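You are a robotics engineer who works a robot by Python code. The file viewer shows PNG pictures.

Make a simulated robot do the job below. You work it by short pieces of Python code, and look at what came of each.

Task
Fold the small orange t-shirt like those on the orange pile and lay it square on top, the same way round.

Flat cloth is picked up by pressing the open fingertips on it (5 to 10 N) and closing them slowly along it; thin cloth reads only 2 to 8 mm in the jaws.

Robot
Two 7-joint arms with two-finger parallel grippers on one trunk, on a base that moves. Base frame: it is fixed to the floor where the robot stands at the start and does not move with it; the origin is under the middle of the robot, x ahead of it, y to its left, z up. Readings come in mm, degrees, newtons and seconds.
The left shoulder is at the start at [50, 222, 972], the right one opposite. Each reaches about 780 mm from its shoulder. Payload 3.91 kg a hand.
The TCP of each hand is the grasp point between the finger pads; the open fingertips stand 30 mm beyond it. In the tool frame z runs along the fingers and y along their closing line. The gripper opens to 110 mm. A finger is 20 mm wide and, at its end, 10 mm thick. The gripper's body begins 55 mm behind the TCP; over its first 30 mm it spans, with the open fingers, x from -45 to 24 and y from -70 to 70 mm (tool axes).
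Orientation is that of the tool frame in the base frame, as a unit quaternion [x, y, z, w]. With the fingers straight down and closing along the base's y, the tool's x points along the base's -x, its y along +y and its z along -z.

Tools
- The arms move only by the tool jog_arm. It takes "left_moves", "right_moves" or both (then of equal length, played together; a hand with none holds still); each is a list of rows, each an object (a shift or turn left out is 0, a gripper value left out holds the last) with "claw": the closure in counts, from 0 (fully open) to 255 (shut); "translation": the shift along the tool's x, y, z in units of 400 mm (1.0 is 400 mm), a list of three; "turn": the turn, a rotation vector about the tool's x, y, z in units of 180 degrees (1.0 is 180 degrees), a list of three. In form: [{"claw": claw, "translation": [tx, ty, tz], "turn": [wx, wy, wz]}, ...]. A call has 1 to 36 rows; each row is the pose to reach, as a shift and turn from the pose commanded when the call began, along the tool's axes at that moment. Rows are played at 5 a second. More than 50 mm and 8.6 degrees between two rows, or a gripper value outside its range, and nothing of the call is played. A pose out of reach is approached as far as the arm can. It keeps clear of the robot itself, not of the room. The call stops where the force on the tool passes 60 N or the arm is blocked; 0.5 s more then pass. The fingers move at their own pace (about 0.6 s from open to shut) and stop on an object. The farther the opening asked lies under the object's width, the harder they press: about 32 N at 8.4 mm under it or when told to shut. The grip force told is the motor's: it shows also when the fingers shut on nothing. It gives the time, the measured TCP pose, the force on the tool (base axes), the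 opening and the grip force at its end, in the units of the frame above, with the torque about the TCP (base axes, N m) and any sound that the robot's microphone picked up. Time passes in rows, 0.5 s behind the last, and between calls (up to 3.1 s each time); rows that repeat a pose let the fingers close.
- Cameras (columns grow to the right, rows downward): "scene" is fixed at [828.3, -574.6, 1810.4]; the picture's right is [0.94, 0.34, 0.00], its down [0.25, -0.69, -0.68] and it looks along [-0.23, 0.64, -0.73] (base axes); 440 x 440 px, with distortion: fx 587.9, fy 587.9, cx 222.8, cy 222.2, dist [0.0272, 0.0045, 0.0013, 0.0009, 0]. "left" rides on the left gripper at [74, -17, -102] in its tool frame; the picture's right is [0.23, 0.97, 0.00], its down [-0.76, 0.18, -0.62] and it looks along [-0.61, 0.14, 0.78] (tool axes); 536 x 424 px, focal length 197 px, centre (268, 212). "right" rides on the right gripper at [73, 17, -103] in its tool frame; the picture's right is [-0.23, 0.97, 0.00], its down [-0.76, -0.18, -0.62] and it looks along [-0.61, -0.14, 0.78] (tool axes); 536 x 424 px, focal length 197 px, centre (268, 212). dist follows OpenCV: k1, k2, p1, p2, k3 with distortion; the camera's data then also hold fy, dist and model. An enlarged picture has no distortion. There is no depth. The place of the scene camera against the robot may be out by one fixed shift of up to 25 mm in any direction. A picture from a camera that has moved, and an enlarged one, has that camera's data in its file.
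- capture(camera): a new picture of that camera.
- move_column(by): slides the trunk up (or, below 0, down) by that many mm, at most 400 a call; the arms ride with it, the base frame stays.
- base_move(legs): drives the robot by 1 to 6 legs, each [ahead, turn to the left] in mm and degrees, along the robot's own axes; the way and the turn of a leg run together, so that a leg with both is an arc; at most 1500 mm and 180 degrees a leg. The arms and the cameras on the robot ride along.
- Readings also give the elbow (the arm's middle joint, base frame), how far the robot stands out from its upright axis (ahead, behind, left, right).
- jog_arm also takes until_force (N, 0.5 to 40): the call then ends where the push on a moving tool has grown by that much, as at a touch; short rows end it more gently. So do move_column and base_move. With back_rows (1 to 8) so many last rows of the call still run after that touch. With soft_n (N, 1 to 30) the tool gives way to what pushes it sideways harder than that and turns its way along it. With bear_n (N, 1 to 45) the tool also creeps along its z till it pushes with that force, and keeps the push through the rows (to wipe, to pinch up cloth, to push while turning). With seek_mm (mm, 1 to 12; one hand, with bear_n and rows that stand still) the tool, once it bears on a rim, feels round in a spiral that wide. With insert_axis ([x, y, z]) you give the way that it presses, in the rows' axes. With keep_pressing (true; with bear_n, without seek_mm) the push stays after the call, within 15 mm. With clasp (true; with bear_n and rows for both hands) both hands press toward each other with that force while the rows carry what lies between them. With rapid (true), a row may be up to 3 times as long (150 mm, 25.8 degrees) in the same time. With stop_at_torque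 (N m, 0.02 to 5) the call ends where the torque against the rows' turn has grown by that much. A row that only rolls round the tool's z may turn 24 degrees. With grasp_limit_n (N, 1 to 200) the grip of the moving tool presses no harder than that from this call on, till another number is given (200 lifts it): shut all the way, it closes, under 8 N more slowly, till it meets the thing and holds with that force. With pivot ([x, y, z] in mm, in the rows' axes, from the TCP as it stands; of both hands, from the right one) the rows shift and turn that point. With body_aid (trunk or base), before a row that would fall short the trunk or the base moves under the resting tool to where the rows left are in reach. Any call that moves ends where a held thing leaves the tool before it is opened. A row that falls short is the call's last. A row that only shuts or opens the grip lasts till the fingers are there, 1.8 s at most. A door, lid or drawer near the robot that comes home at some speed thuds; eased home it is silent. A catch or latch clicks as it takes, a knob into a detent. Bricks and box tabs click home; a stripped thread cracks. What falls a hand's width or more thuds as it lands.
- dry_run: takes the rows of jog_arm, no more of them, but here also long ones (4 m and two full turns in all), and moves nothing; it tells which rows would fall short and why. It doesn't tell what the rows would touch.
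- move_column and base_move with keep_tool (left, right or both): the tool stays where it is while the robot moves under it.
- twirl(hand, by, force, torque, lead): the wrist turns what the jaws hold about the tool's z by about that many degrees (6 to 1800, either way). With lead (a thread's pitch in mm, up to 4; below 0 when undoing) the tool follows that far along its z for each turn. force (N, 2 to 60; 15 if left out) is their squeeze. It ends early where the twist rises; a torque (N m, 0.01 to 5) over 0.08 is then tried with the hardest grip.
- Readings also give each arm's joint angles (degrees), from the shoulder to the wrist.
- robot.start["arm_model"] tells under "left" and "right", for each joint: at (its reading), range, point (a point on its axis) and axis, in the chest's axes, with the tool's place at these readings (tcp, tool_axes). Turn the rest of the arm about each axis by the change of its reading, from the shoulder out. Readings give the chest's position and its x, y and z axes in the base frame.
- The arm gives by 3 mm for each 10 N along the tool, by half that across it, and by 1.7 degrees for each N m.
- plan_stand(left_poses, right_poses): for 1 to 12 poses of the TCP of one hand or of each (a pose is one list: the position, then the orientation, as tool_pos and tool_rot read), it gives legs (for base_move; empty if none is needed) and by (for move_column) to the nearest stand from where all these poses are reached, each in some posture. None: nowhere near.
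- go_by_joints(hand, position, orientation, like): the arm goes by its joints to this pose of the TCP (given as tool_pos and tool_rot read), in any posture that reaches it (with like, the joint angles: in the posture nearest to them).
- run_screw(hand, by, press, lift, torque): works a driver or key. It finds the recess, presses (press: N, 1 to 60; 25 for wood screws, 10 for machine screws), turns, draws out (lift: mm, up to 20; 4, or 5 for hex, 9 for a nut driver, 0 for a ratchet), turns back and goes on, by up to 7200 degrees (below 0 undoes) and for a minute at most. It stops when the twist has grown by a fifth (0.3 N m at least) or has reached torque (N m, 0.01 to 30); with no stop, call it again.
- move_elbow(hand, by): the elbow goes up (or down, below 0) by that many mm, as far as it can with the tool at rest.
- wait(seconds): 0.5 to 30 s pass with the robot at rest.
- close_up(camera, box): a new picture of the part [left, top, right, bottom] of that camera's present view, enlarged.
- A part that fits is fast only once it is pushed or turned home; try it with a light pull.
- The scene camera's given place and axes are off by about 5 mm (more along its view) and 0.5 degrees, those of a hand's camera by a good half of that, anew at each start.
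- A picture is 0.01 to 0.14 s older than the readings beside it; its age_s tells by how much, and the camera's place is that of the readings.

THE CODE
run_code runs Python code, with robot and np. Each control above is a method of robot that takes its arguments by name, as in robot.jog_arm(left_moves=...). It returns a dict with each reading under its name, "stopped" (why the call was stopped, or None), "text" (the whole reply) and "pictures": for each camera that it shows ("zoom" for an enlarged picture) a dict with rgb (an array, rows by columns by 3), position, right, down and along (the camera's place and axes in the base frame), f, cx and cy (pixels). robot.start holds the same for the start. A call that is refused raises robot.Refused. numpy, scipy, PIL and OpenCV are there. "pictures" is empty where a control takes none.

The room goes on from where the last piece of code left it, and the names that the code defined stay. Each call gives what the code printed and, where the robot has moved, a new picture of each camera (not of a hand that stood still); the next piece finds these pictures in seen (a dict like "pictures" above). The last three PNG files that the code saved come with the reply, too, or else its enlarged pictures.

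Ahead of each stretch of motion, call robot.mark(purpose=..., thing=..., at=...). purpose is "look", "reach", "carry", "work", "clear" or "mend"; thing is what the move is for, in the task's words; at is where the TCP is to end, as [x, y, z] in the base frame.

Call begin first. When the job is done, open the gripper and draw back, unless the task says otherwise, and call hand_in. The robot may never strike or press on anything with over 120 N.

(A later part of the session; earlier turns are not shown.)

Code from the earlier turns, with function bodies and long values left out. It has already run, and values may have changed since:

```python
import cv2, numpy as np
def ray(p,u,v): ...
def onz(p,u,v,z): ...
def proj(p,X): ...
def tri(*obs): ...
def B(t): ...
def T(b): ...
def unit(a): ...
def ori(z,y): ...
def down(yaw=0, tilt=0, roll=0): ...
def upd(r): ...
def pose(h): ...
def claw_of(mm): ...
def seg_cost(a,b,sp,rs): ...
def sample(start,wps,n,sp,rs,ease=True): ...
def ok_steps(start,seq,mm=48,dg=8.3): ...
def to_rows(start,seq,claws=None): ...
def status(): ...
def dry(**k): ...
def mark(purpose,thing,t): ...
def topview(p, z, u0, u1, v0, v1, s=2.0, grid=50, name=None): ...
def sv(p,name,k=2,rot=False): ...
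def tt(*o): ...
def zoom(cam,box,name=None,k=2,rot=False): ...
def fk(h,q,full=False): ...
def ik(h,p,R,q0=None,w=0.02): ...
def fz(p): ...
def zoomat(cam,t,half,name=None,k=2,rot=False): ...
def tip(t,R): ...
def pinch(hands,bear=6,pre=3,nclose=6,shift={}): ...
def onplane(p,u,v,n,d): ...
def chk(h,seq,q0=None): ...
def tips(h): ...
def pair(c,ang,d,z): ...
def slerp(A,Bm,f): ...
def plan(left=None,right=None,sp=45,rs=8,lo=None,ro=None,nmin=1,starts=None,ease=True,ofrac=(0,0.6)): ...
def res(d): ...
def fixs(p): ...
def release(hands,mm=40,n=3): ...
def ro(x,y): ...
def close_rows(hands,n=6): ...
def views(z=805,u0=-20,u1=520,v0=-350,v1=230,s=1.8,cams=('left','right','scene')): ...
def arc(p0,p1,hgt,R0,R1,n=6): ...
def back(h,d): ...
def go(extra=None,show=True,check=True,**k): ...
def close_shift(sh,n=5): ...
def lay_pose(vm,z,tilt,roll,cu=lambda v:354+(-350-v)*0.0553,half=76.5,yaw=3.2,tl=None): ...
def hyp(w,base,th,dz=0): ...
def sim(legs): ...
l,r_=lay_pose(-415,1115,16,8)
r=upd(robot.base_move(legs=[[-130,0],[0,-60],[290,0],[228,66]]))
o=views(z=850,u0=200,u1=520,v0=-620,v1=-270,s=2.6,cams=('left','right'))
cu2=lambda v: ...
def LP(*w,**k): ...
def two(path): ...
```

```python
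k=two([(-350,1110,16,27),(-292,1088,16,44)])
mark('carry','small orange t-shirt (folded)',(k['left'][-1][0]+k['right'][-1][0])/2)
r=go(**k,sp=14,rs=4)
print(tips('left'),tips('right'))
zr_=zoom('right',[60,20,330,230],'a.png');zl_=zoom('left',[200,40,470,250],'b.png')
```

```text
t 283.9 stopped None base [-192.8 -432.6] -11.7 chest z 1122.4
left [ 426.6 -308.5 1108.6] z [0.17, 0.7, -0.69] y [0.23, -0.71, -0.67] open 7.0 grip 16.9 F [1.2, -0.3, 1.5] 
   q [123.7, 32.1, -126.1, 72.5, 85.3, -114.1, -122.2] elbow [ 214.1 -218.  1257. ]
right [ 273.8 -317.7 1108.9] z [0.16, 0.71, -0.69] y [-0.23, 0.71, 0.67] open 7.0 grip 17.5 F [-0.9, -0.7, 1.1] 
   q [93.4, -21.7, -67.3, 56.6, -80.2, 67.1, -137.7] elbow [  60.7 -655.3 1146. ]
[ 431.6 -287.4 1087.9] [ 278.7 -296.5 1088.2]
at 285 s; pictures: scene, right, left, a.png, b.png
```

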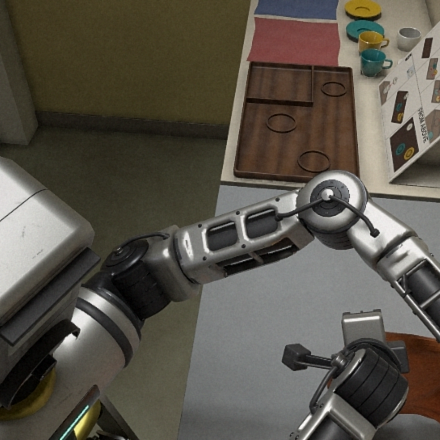

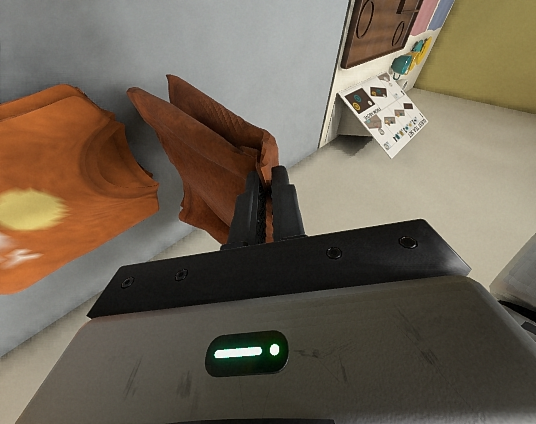

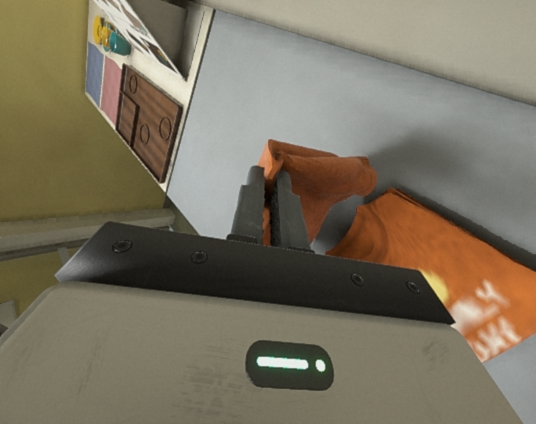

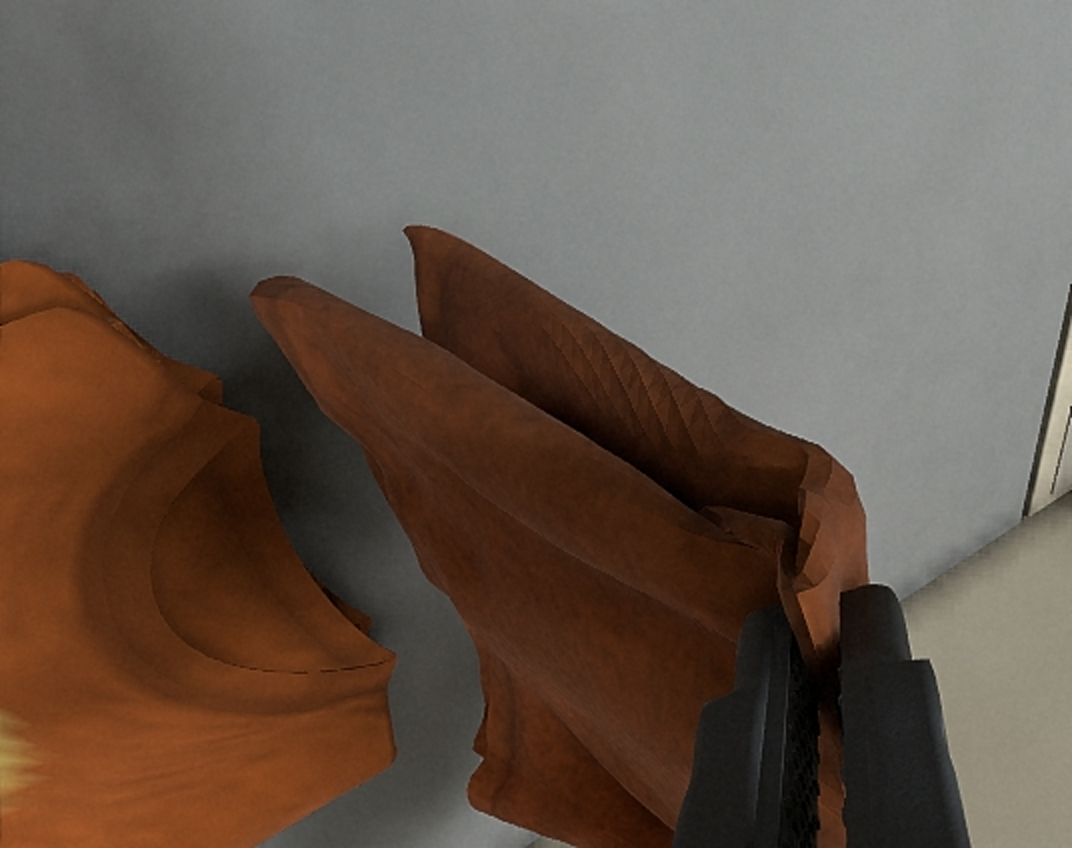

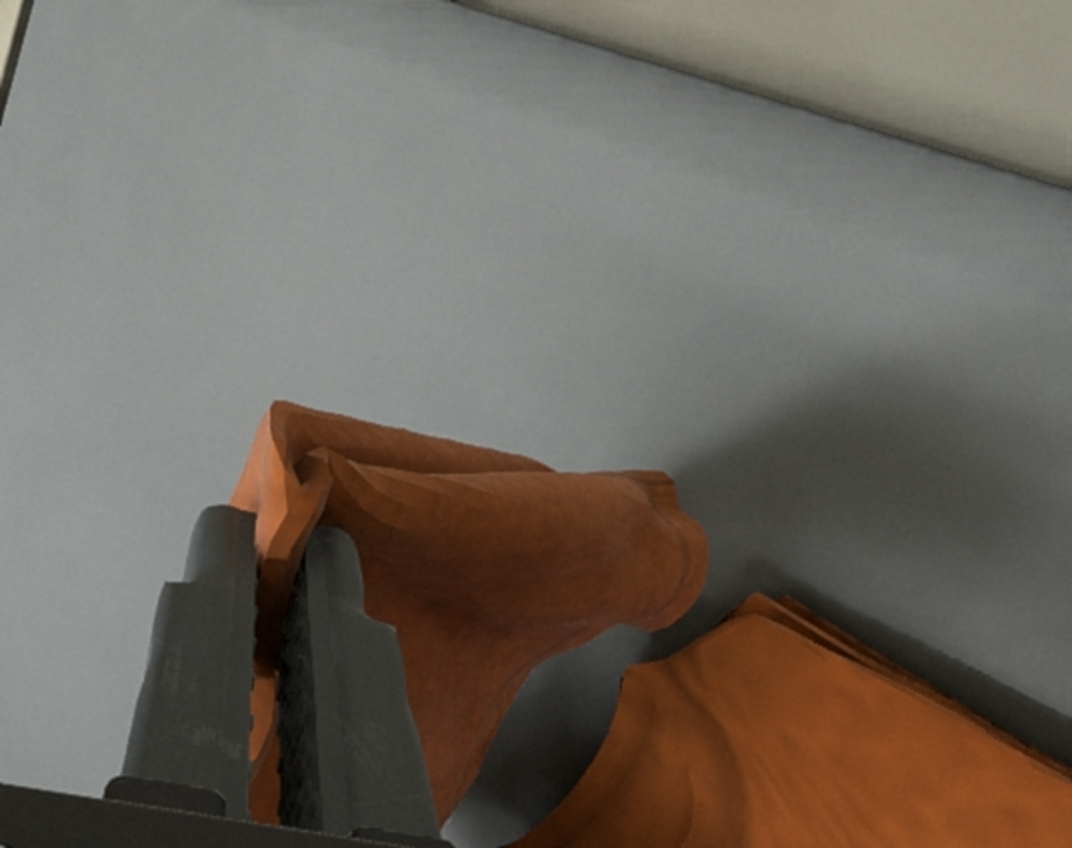

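```python
print('far hem',tt((zr_,475/2,800/2),(zl_,665/2,475/2)), tt((zr_,475/2,750/2),(zl_,700/2,560/2)))
for z in (880,900,910):
    print(z,'near hem',T(onz(zr_,255/2,292/2,z)),'near shoulder',T(onz(zr_,408/2,230/2,z)),'mid hem',T(onz(zr_,430/2,578/2,z)),'far',T(onz(zl_,665/2,475/2,z)),T(onz(zl_,706/2,560/2,z)),T(onz(zl_,650/2,630/2,z)),T(onz(zl_,530/2,675/2,z)))
print(T(zr_['position']),T(zl_['position']))
o=views(z=903,u0=200,u1=520,v0=-450,v1=-200,s=2.6,cams=('left','right'))
```

```text
far hem (array([ 482. , -309.7,  876.6]), [15.8, 15.8]) (array([ 462. , -316.9,  863.6]), [4.1, 4.1])
880 near hem [ 257.1 -317.1  880. ] near shoulder [ 250.1 -268.6  880. ] mid hem [ 359.  -304.1  880. ] far [ 482.4 -294.3  880. ] [ 464.1 -324.7  880. ] [ 432.5 -324.4  880. ] [ 390.7 -297.5  880. ]
900 near hem [ 252.  -321.6  900. ] near shoulder [ 245.5 -276.4  900. ] mid hem [ 346.9 -309.5  900. ] far [ 482.  -298.5  900. ] [ 464.8 -327.2  900. ] [ 435.1 -326.9  900. ] [ 395.8 -301.5  900. ]
910 near hem [ 249.4 -323.8  910. ] near shoulder [ 243.1 -280.3  910. ] mid hem [ 340.8 -312.2  910. ] far [ 481.8 -300.7  910. ] [ 465.1 -328.4  910. ] [ 436.4 -328.1  910. ] [ 398.4 -303.6  910. ]
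[ 182.6 -382.5 1171.3] [ 475.7 -365.3 1211.4]
at 285 s; pictures: a.png, b.png
```

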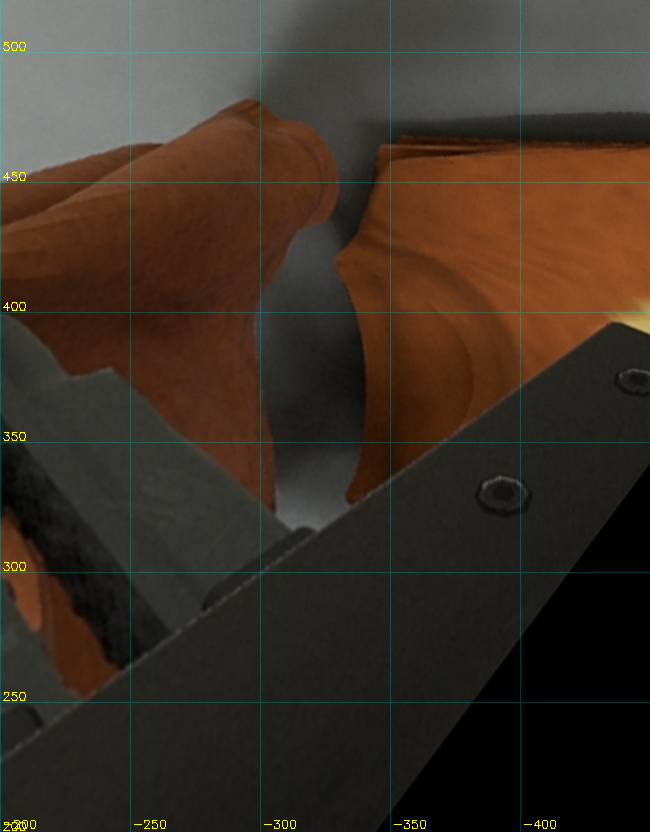

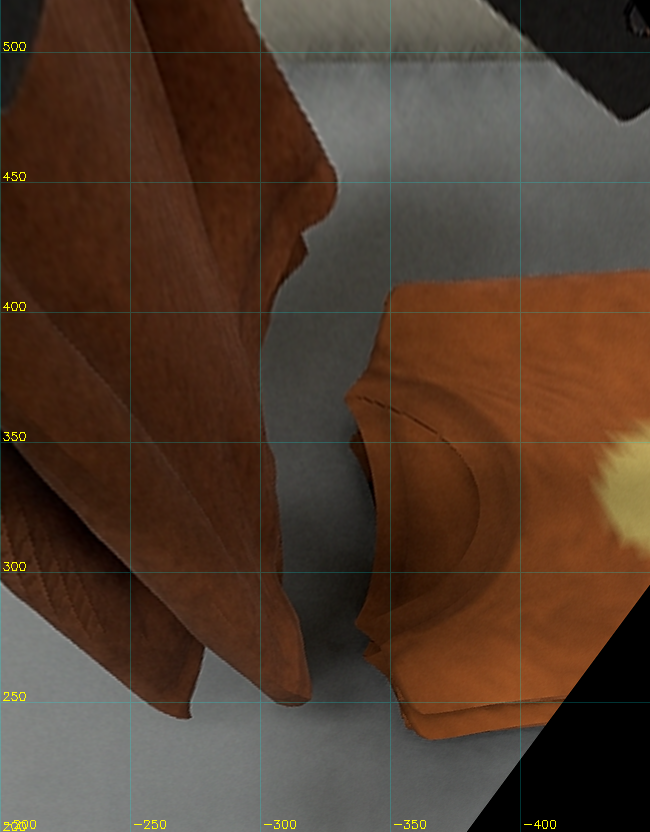

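```python
k=two([(-293,1045,15,44),(-303,1028,15,44),(-350,1024,12,40),(-400,1006,11,38),(-450,966,12,36)])
dry(**k,sp=12,rs=4)
mark('carry','small orange t-shirt (folded)',(k['left'][-1][0]+k['right'][-1][0])/2)
r=go(**k,sp=12,rs=4)
print(tips('left'),tips('right'))
zr_=zoom('right',[60,20,330,230],'a.png');zl_=zoom('left',[200,40,470,250],'b.png')
```

```text
20 rows; every row is in reach
t 289.7 stopped None base [-192.8 -432.6] -11.7 chest z 1123.9
left [ 436.3 -464.7  990.2] z [0.13, 0.6, -0.79] y [0.17, -0.8, -0.58] open 7.0 grip 17.2 F [2.0, 2.6, 0.0] 
   q [101.8, 7.2, -120.1, 40.8, 90.6, -105.9, -121.4] elbow [ 225.3 -359.5 1175. ]
right [ 283.  -471.4  990.2] z [0.14, 0.59, -0.79] y [-0.16, 0.8, 0.57] open 7.0 grip 17.0 F [0.4, 2.0, 1.0] 
   q [81.7, 0.4, -74.6, 71.7, -82.3, 70.0, -144.6] elbow [  38.2 -766.1 1086. ]
[ 440.3 -446.8  966.5] [ 287.2 -453.5  966.5]
at 290 s; pictures: scene, right, left, a.png, b.png
```

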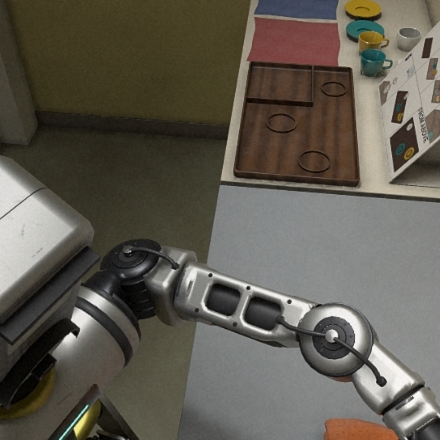

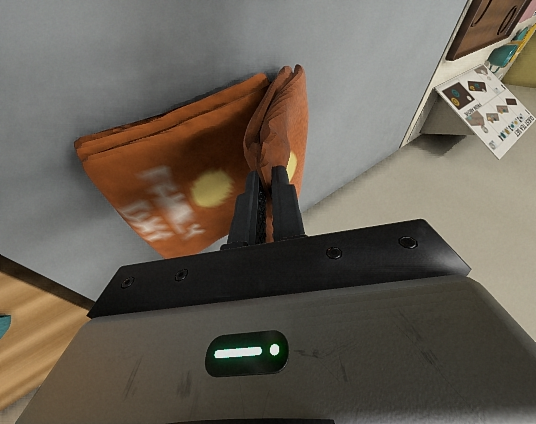

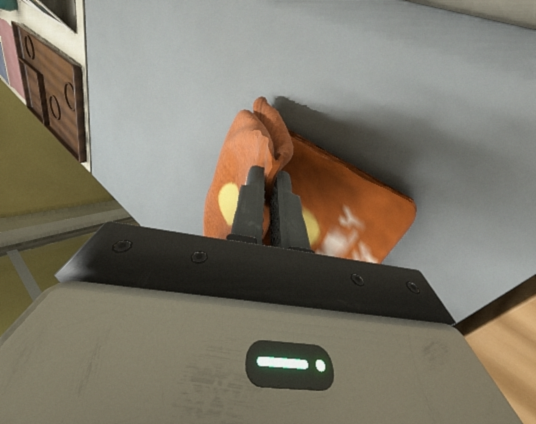

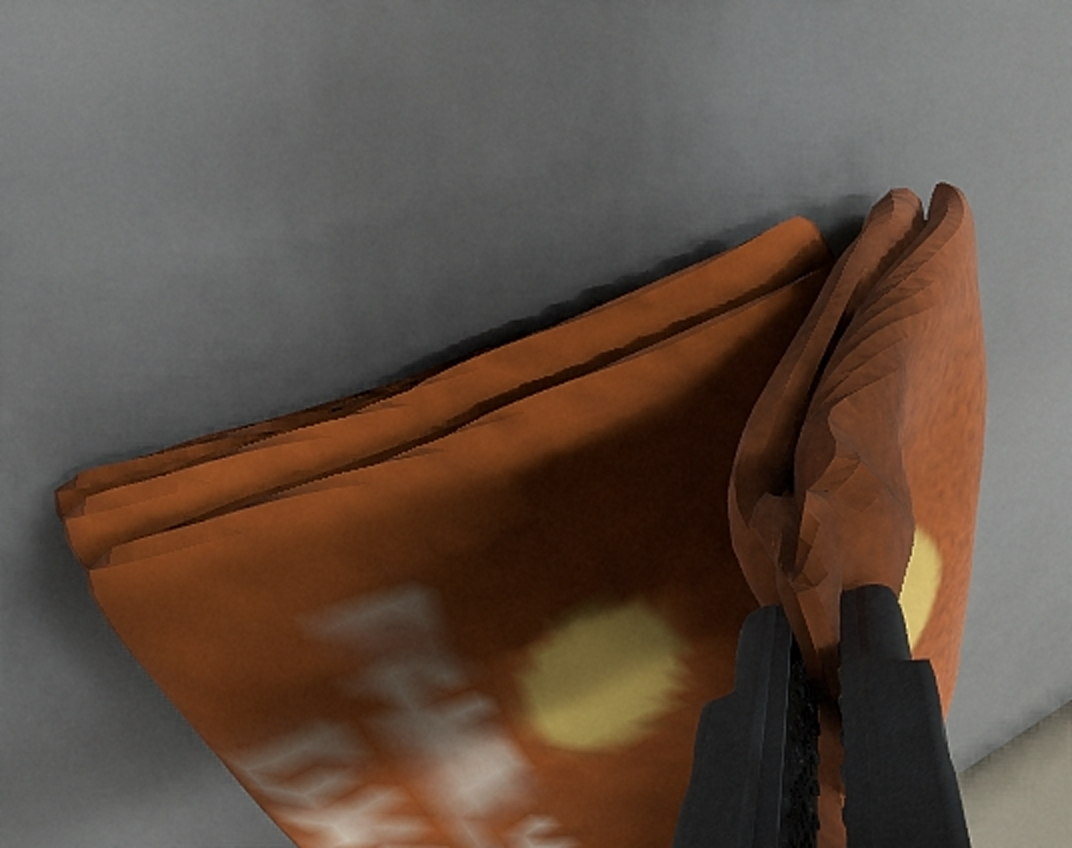

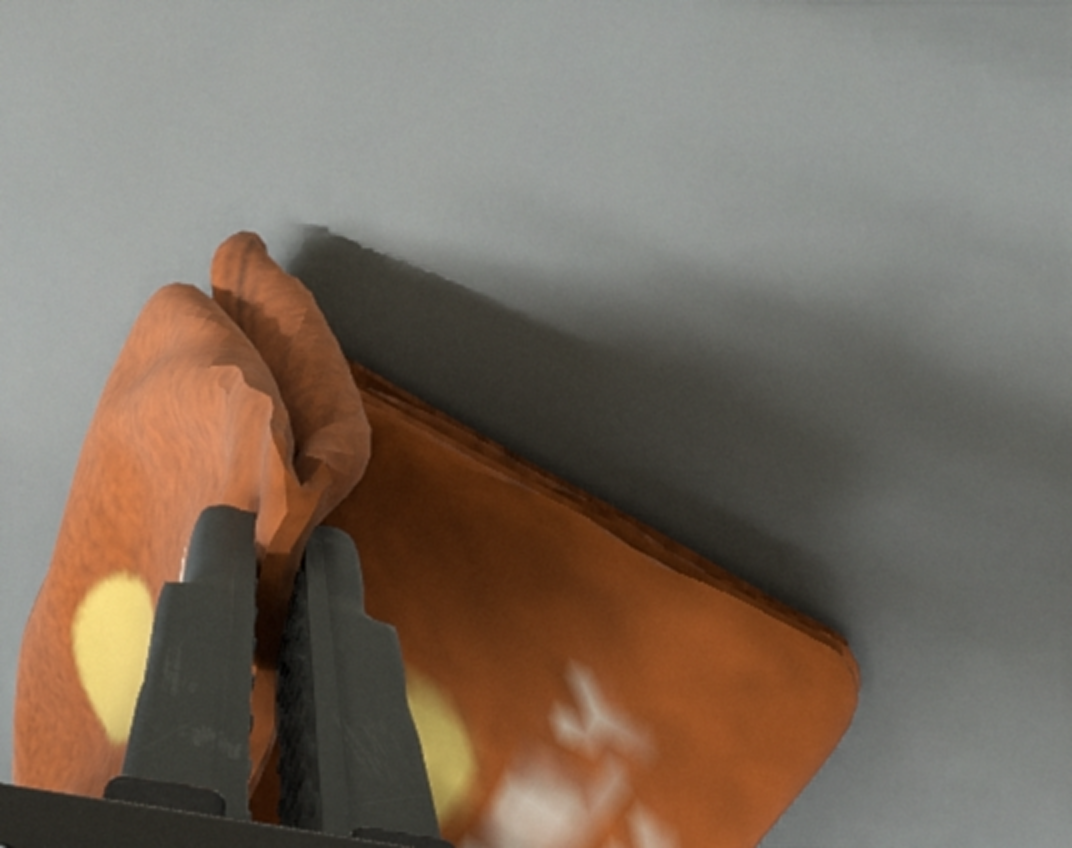

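```python
o=views(z=858,u0=200,u1=520,v0=-620,v1=-250,s=2.6,cams=('left','right','scene'))
```

```text
at 290 s; pictures: a.png, b.png, c.png
```

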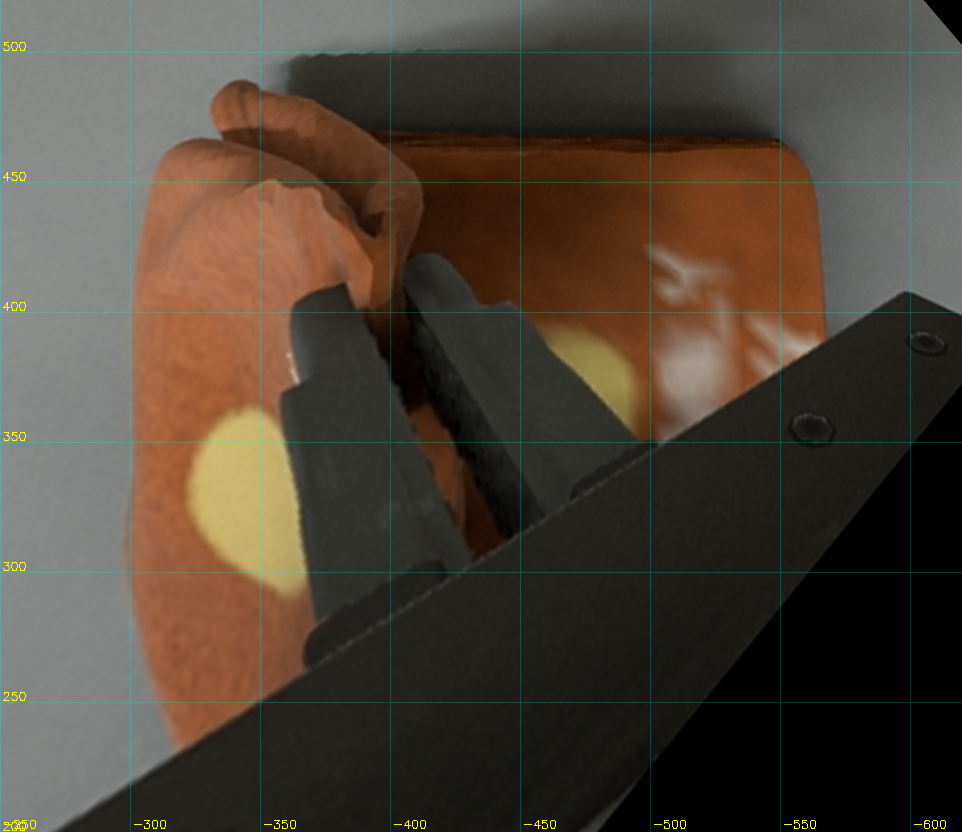

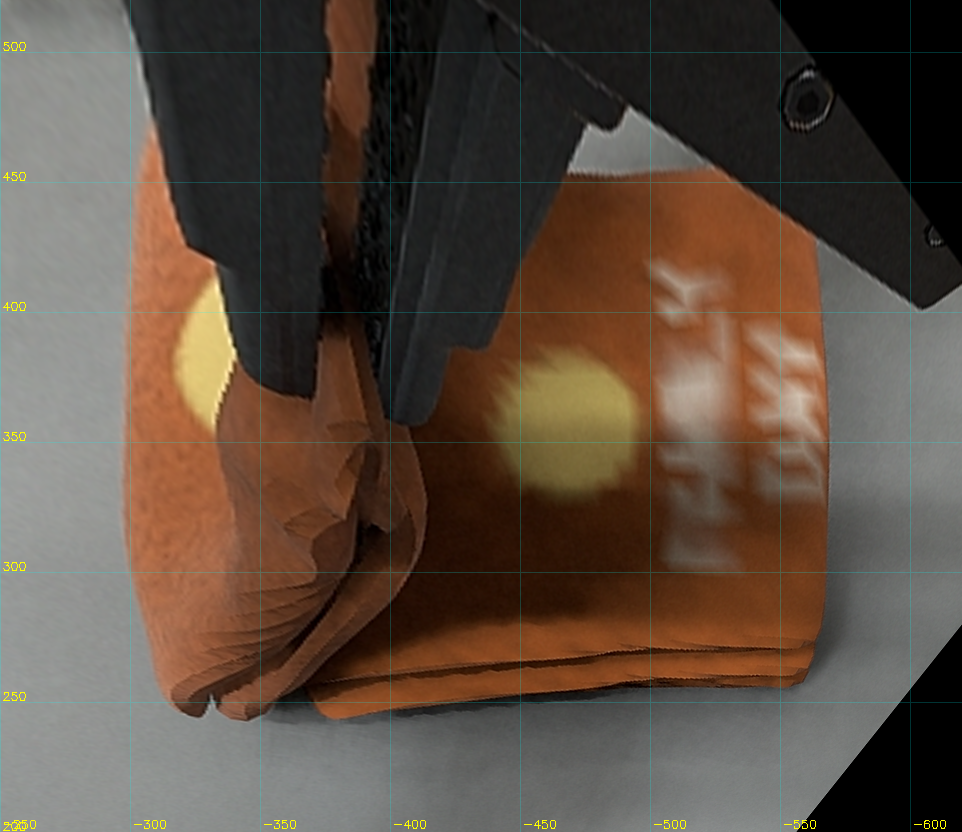

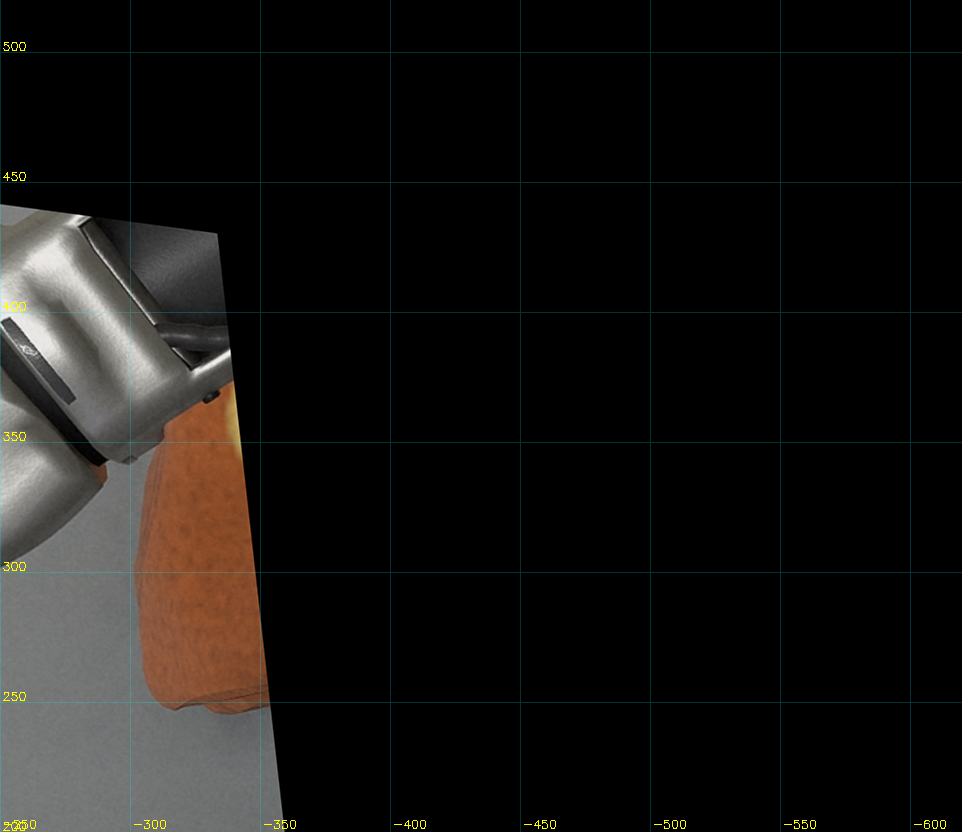

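```python
for e in [(16,30),(18,28),(18,25)]:
    k=two([(-505,922,15,33),(-535,893,17,30),(-551,874,*e)])
    dry(**k,sp=12,rs=4)
    print(ik('left',*k['left'][-1]))
```

```text
12 rows; left hand would fall short: row 9, 10, 11, 12 (row 9: the arm is stretched; short by 12.0 mm and 1.0 degrees; no clear posture reaches the last pose from here; it does with the base 200.0 mm ahead and 0.0 to the left and the trunk moved by -300.0; it does with the tool turned by [-28.0, -8.0, -8.0] degrees about the base axes; with body_aid the robot looks for a place from which the rows are in reach)
(array([  85.4,  -13.7, -119.5,    7.8,   86.7,  -93.8, -126.3]), 17.736961487405733)
12 rows; left hand would fall short: row 9, 10, 11, 12 (row 9: the arm is stretched; short by 12.0 mm and 1.0 degrees; no clear posture reaches the last pose from here; it does with the base 200.0 mm ahead and 0.0 to the left and the trunk moved by -300.0; it does with the tool turned by [-27.0, -8.0, -9.0] degrees about the base axes; with body_aid the robot looks for a place from which the rows are in reach)
(array([  85.5,  -13.8, -120.8,    7.9,   87.9,  -92. , -125.3]), 9.128698425405107)
12 rows; left hand would fall short: row 9, 10 (row 9: the arm is stretched; short by 8.0 mm and 1.0 degrees; no clear posture reaches the last pose from here; it does with the base 200.0 mm ahead and 0.0 to the left and the trunk moved by -300.0; it does with the tool turned by [-27.0, -8.0, -9.0] degrees about the base axes; with body_aid the robot looks for a place from which the rows are in reach)
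(array([  86. ,  -13.1, -120.4,    8.1,   89.3,  -90.4, -125.8]), 1.6366717885108117)
at 290 s; pictures: scene
```

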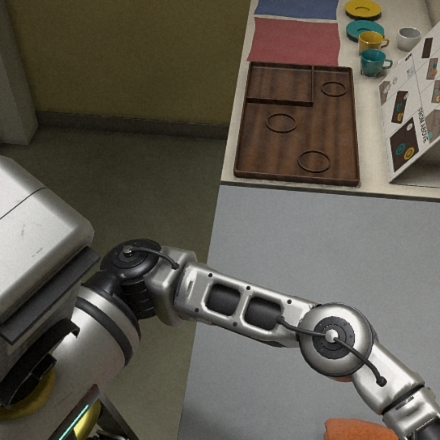

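```python
for th in (-32,-35,-38):
    print(th)
    for w in [(-450,966,12,36),(-551,872,14,30),(-551,872,16,35),(-575,915,16,28)]:
        l,r_=LP(*w)
        ql,el=ik('left',*hyp(l,(-190,-434),th));qr,er=ik('right',*hyp(r_,(-190,-434),th))
        print('  ',w,np.round(ql).astype(int).tolist(),round(el,1),np.round(qr).astype(int).tolist(),round(er,1))
```

```text
-32
   (-450, 966, 12, 36) [106, 22, -121, 58, 91, -106, -113] 0.0 [82, -10, -75, 62, -81, 72, -151] 0.0
   (-551, 872, 14, 30) [89, -1, -120, 22, 90, -96, -120] 0.0 [75, 1, -79, 64, -85, 68, -161] 0.0
   (-551, 872, 16, 35) [84, -8, -123, 8, 88, -98, -125] 5.0 [72, 3, -77, 64, -83, 67, -166] 0.0
   (-575, 915, 16, 28) [91, -6, -120, 14, 90, -98, -124] 0.1 [79, 5, -78, 68, -85, 71, -159] 0.0
-35
   (-450, 966, 12, 36) [108, 27, -122, 63, 91, -106, -110] 0.0 [83, -14, -74, 58, -80, 72, -154] 0.0
   (-551, 872, 14, 30) [92, 8, -120, 35, 90, -96, -114] 0.0 [75, -4, -79, 59, -85, 69, -164] 0.0
   (-551, 872, 16, 35) [88, 2, -122, 24, 89, -99, -117] 0.0 [72, -2, -75, 59, -84, 68, -169] 0.0
   (-575, 915, 16, 28) [95, 5, -119, 32, 91, -98, -115] 0.0 [80, 0, -78, 63, -84, 71, -162] 0.0
-38
   (-450, 966, 12, 36) [109, 33, -123, 68, 91, -107, -108] 0.0 [83, -19, -74, 53, -80, 73, -157] 0.0
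   (-551, 872, 14, 30) [94, 15, -120, 43, 91, -96, -109] 0.0 [76, -9, -79, 54, -84, 70, -167] 0.0
   (-551, 872, 16, 35) [91, 10, -122, 36, 89, -99, -111] 0.0 [69, -7, -71, 57, -90, 72, -169] 7.2
   (-575, 915, 16, 28) [97, 12, -119, 41, 91, -98, -110] 0.0 [80, -5, -78, 58, -84, 72, -165] 0.0
at 290 s; pictures: none, as the robot has not moved
```

```python
k=two([(-505,922,13,34),(-535,893,14,32),(-551,874,14,30)])
mark('carry','small orange t-shirt (folded)',(k['left'][-1][0]+k['right'][-1][0])/2)
r=upd(robot.base_move(legs=[[0,-10]],keep_tool='both'));status();print(tips('left'),tips('right'))
r=go(**k,sp=12,rs=4)
print(tips('left'),tips('right'))
o=views(z=866,u0=200,u1=520,v0=-620,v1=-270,s=2.6,cams=('left','right'))
```

```text
t 292.7 stopped None base [-185.8 -433.9] -21.3 chest z 1123.0
left [ 435.9 -464.5  990.6] z [0.13, 0.59, -0.79] y [0.17, -0.8, -0.57] open 7.0 grip 17.6 F [1.8, 2.0, -0.6] 
   q [107.6, 26.8, -122.2, 61.8, 91.7, -106.4, -111.2] elbow [ 264.4 -333.9 1196. ]
right [ 283.3 -470.8  990.3] z [0.14, 0.59, -0.79] y [-0.16, 0.81, 0.57] open 7.0 grip 17.2 F [-1.0, 1.2, 1.6] 
   q [83.1, -15.1, -74.6, 56.4, -79.8, 72.7, -154.0] elbow [  11.5 -727.8 1094. ]
[ 439.9 -446.7  966.8] [ 287.5 -453.1  966.5]
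t 295.5 stopped None base [-185.8 -433.8] -21.3 chest z 1123.2
left [ 440.3 -560.9  901.4] z [0.18, 0.52, -0.84] y [0.17, -0.85, -0.49] open 7.4 grip 19.0 F [1.1, 4.7, 6.0] 
   q [91.1, 7.3, -118.3, 32.2, 88.8, -97.3, -115.0] elbow [ 236.2 -434.1 1119. ]
right [ 287.5 -568.   902. ] z [0.18, 0.52, -0.83] y [-0.17, 0.85, 0.5] open 7.6 grip 19.5 F [-0.3, 4.0, 8.2] 
   q [75.6, -4.4, -78.8, 57.9, -83.8, 69.3, -165.5] elbow [ -14.3 -775.1 1054. ]
[ 445.7 -545.3  876.3] [ 293.  -552.3  877. ]
at 297 s; pictures: scene, right, left, a.png, b.png
```

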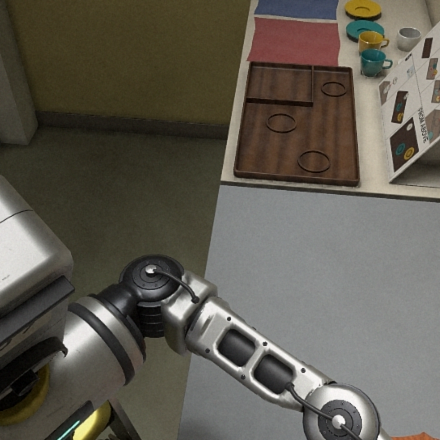

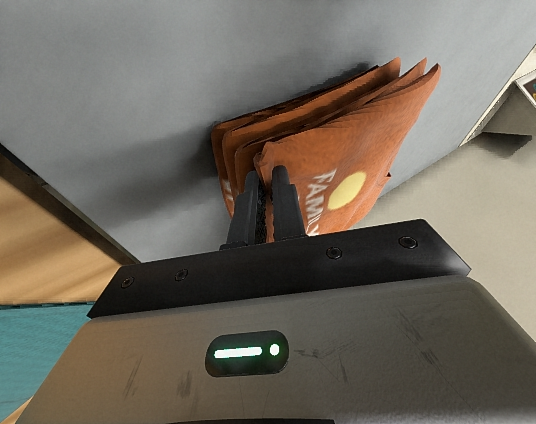

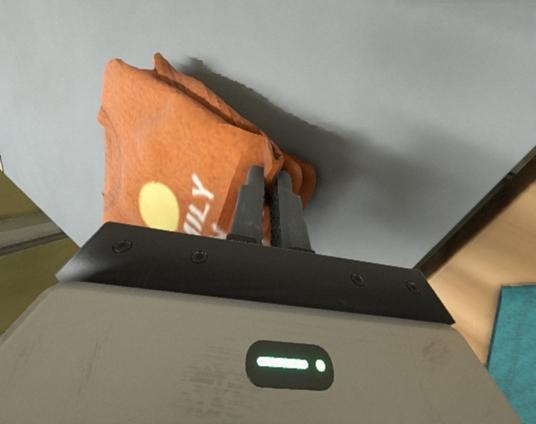

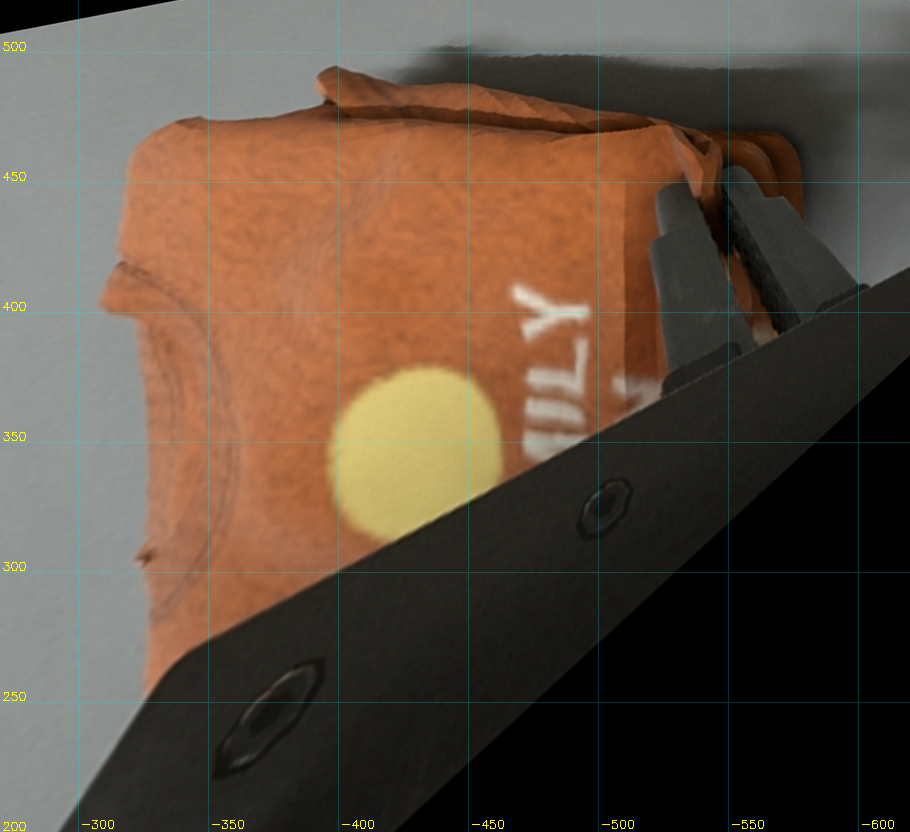

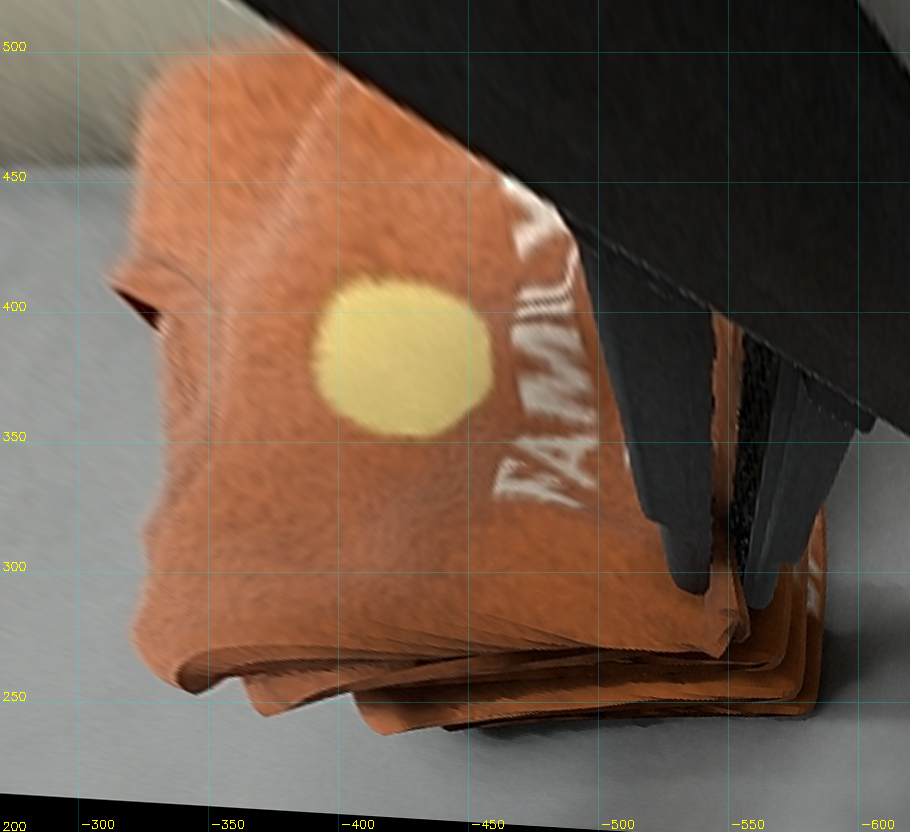

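```python
def tv(o,z,pl,pr):
    # features given as (u,v) on the rectified plane z in left and right views -> 3D
    A=np.zeros((3,3));b=np.zeros(3);Ls=[]
    for p,q in ((o['left'],pl),(o['right'],pr)):
        c=T(p['position']);d=np.array([q[0],q[1],z])-c;d/=np.linalg.norm(d);M=np.eye(3)-np.outer(d,d);A+=M;b+=M@c;Ls.append((c,M))
    x=np.linalg.solve(A,b);return np.round(x,1),round(float(np.linalg.norm(Ls[0][1]@(x-Ls[0][0]))),1)
print(T(o['left']['position']),T(o['right']['position']))
print('sun',tv(o,866,(345,-430),(383,-425)))
print('Y',tv(o,866,(400,-481),(440,-479)))
print('collar far',tv(o,866,(403,-309),(410,-312)))
print('collar near',tv(o,866,(305,-323),(315,-326)))
print('collar mid rib',tv(o,866,(350,-360),(375,-355)))
print('far shoulder',tv(o,866,(455,-321),(480,-322)))
zoom('right',[180,40,460,260],'a.png');zoom('left',[80,30,360,250],'b.png')
```

```text
[ 489.8 -595.9 1013. ] [ 194.3 -612.3  978.2]
sun (array([ 359.9, -447.4,  880.3]), 0.8)
Y (array([ 409.7, -494.3,  880.7]), 1.4)
collar far (array([ 405.6, -317.5,  869.2]), 1.1)
collar near (array([ 311.7, -333.1,  870.1]), 1.2)
collar mid rib (array([ 359.7, -376.5,  875.8]), 0.4)
far shoulder (array([ 457.9, -343.4,  876.1]), 1.7)
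at 298 s; pictures: a.png, b.png
```

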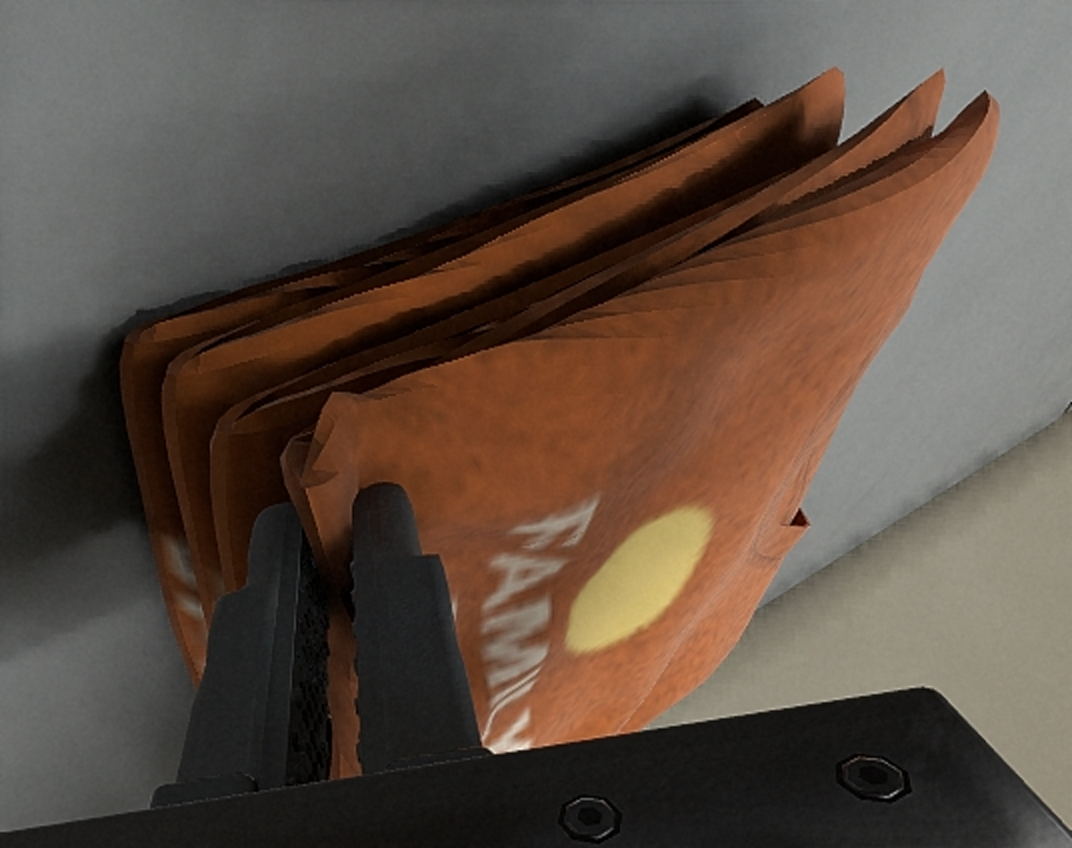

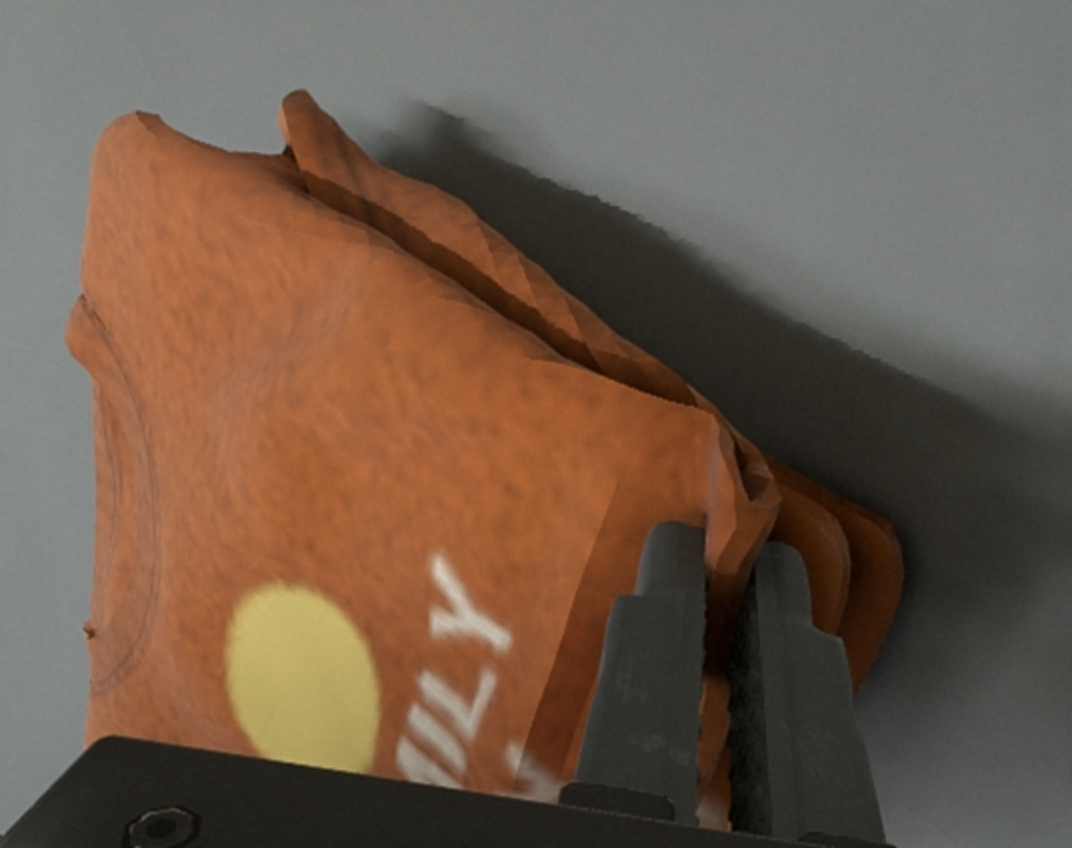

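```python
m={}
for h in ('left','right'):
    p,R=pose(h);d=R.T@np.array([0,0,6.])/400
    m[h+'_moves']=[{'claw':claw_of(16),'translation':[float(x) for x in d*0.7]},{'claw':claw_of(26),'translation':[float(x) for x in d]}]
def ret(h):
    p,R=pose(h);return (p+np.array([0,0,6])-22*R[:,2]+np.array([0,-6,0]),R),(p+np.array([0,0,6])-45*R[:,2]+np.array([0,-6,0]),R)
l1,l2=ret('left');r1,r2=ret('right')
l3,r3=tip([452,-500,990],down(-177,-10,-10)),tip([282,-505,990],down(3,12,10))
dry(left=[l1,l2,l3],right=[r1,r2,r3],sp=14)
mark('clear','small orange t-shirt (folded)',(l3[0]+r3[0])/2)
r=upd(robot.jog_arm(**m));status()
r=go(left=[l1,l2,l3],right=[r1,r2,r3],sp=16)
o=views(z=875,u0=200,u1=520,v0=-620,v1=-270,s=2.6,cams=('left','right'))
```

```text
17 rows; every row is in reach
t 298.7 stopped None base [-185.8 -433.9] -21.3 chest z 1123.0
left [ 440.3 -562.4  905.4] z [0.18, 0.51, -0.84] y [0.17, -0.86, -0.48] open 25.4 grip 0.1 F [1.5, 2.7, -1.8] 
   q [91.9, 8.0, -117.9, 33.7, 88.9, -97.4, -114.4] elbow [ 237.9 -431.4 1123. ]
right [ 287.7 -570.2  904.7] z [0.18, 0.51, -0.84] y [-0.17, 0.86, 0.49] open 25.6 grip 0.0 F [-0.5, 1.7, 1.5] 
   q [76.2, -4.2, -78.9, 58.4, -84.1, 69.6, -164.8] elbow [ -14.5 -776.  1056. ]
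t 302.8 stopped None base [-185.8 -433.9] -21.3 chest z 1123.1
left [ 447.6 -505.2 1018.8] z [0.17, 0.19, -0.97] y [0.08, -0.98, -0.18] open 25.4 grip 0.1 F [1.9, 2.8, -1.9] 
   q [110.5, 34.6, -112.0, 65.8, 95.8, -93.3, -114.0] elbow [ 266.9 -293.4 1206. ]
right [ 276.4 -509.7 1019.1] z [0.19, 0.18, -0.96] y [-0.08, 0.98, 0.17] open 25.6 grip 0.2 F [1.4, -0.9, 0.2] 
   q [96.6, -17.0, -81.7, 58.8, -87.5, 83.4, -142.4] elbow [  13.  -716.8 1158. ]
at 303 s; pictures: scene, right, left, a.png, b.png
```

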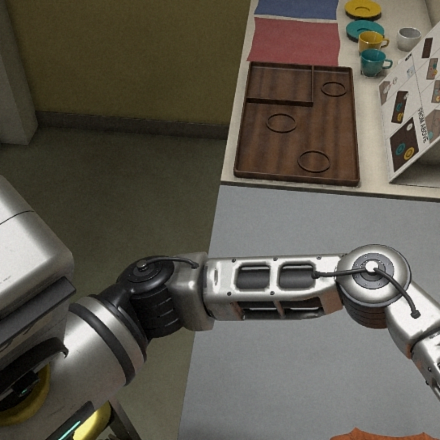

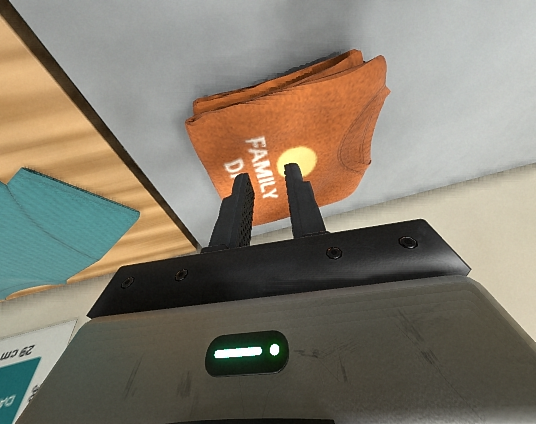

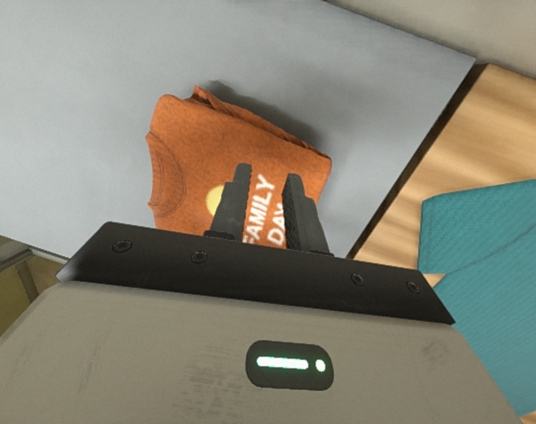

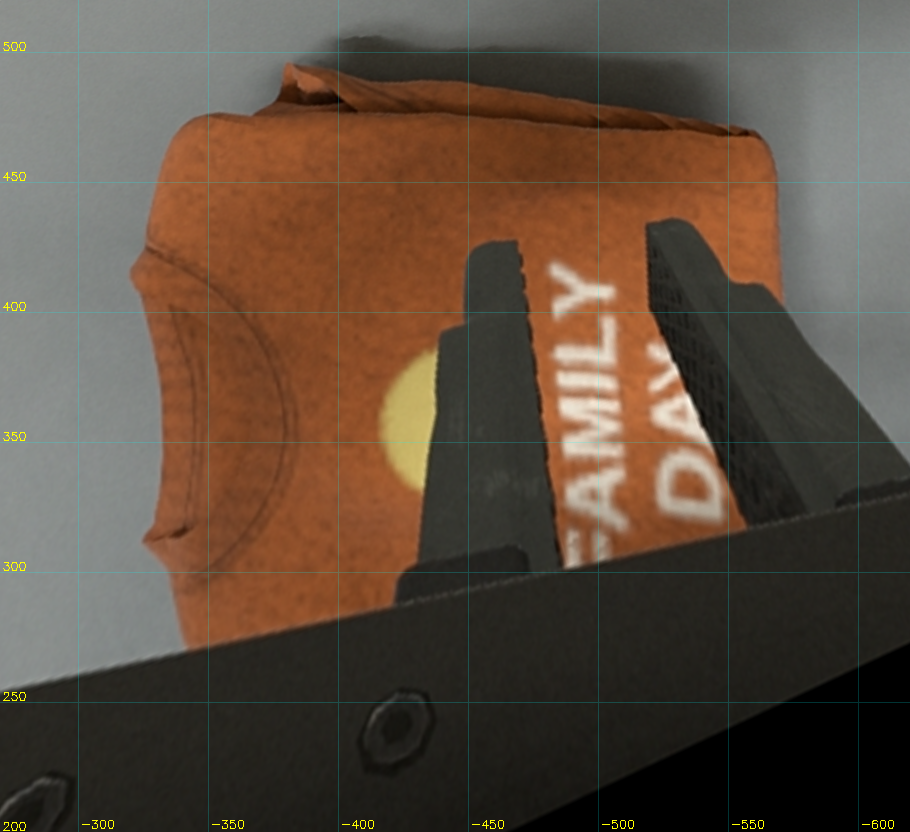

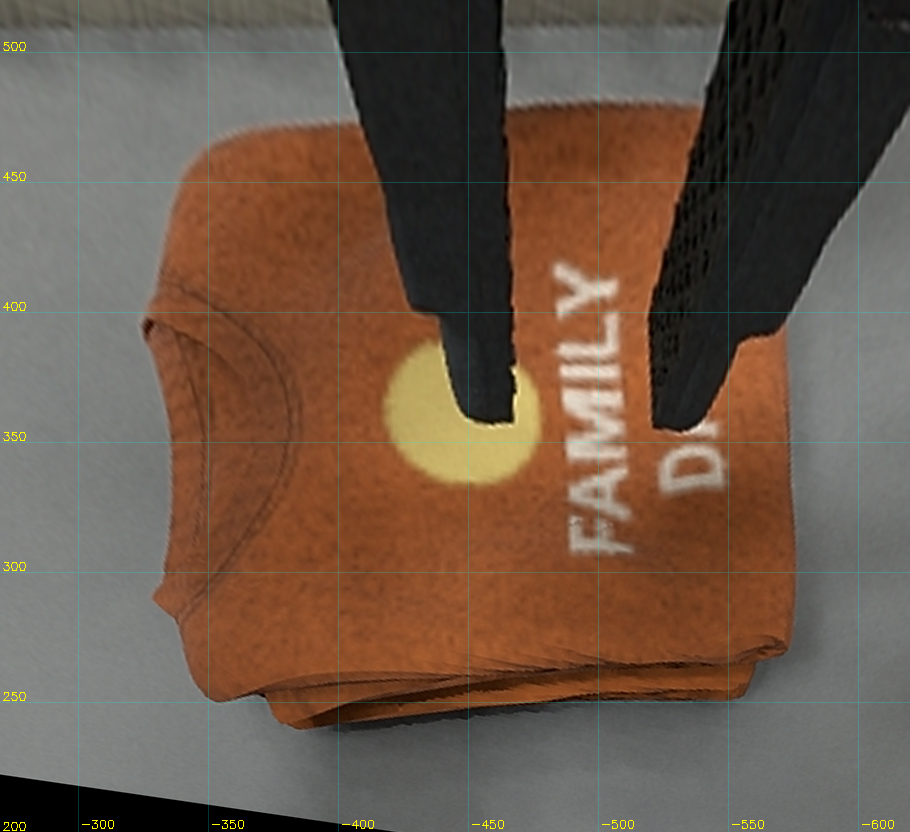

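```python
zl_=zoom('left',[140,60,340,200],'a.png');zr_=zoom('right',[170,30,400,200],'b.png');zs_=zoom('scene',[320,360,440,440],'c.png')
print(T(zl_['position']),T(zr_['position']))
print('sun',tv(o,875,(358,-447),(362,-448)),'Y',tv(o,875,(405,-495),(406,-496)),'collar far',tv(o,875,(415,-320),(395,-325)),'near',tv(o,875,(312,-325),(291,-329)))
```

```text
[ 501.3 -504.2 1133.7] [ 183.  -515.8 1106.2]
sun (array([ 359.8, -448.3,  878. ]), 0.6) Y (array([ 405.3, -495.5,  875.7]), 0.5) collar far (array([ 410.1, -310.3,  859.2]), 1.3) near (array([ 299.4, -313.7,  857.3]), 0.8)
at 303 s; pictures: a.png, b.png, c.png
```

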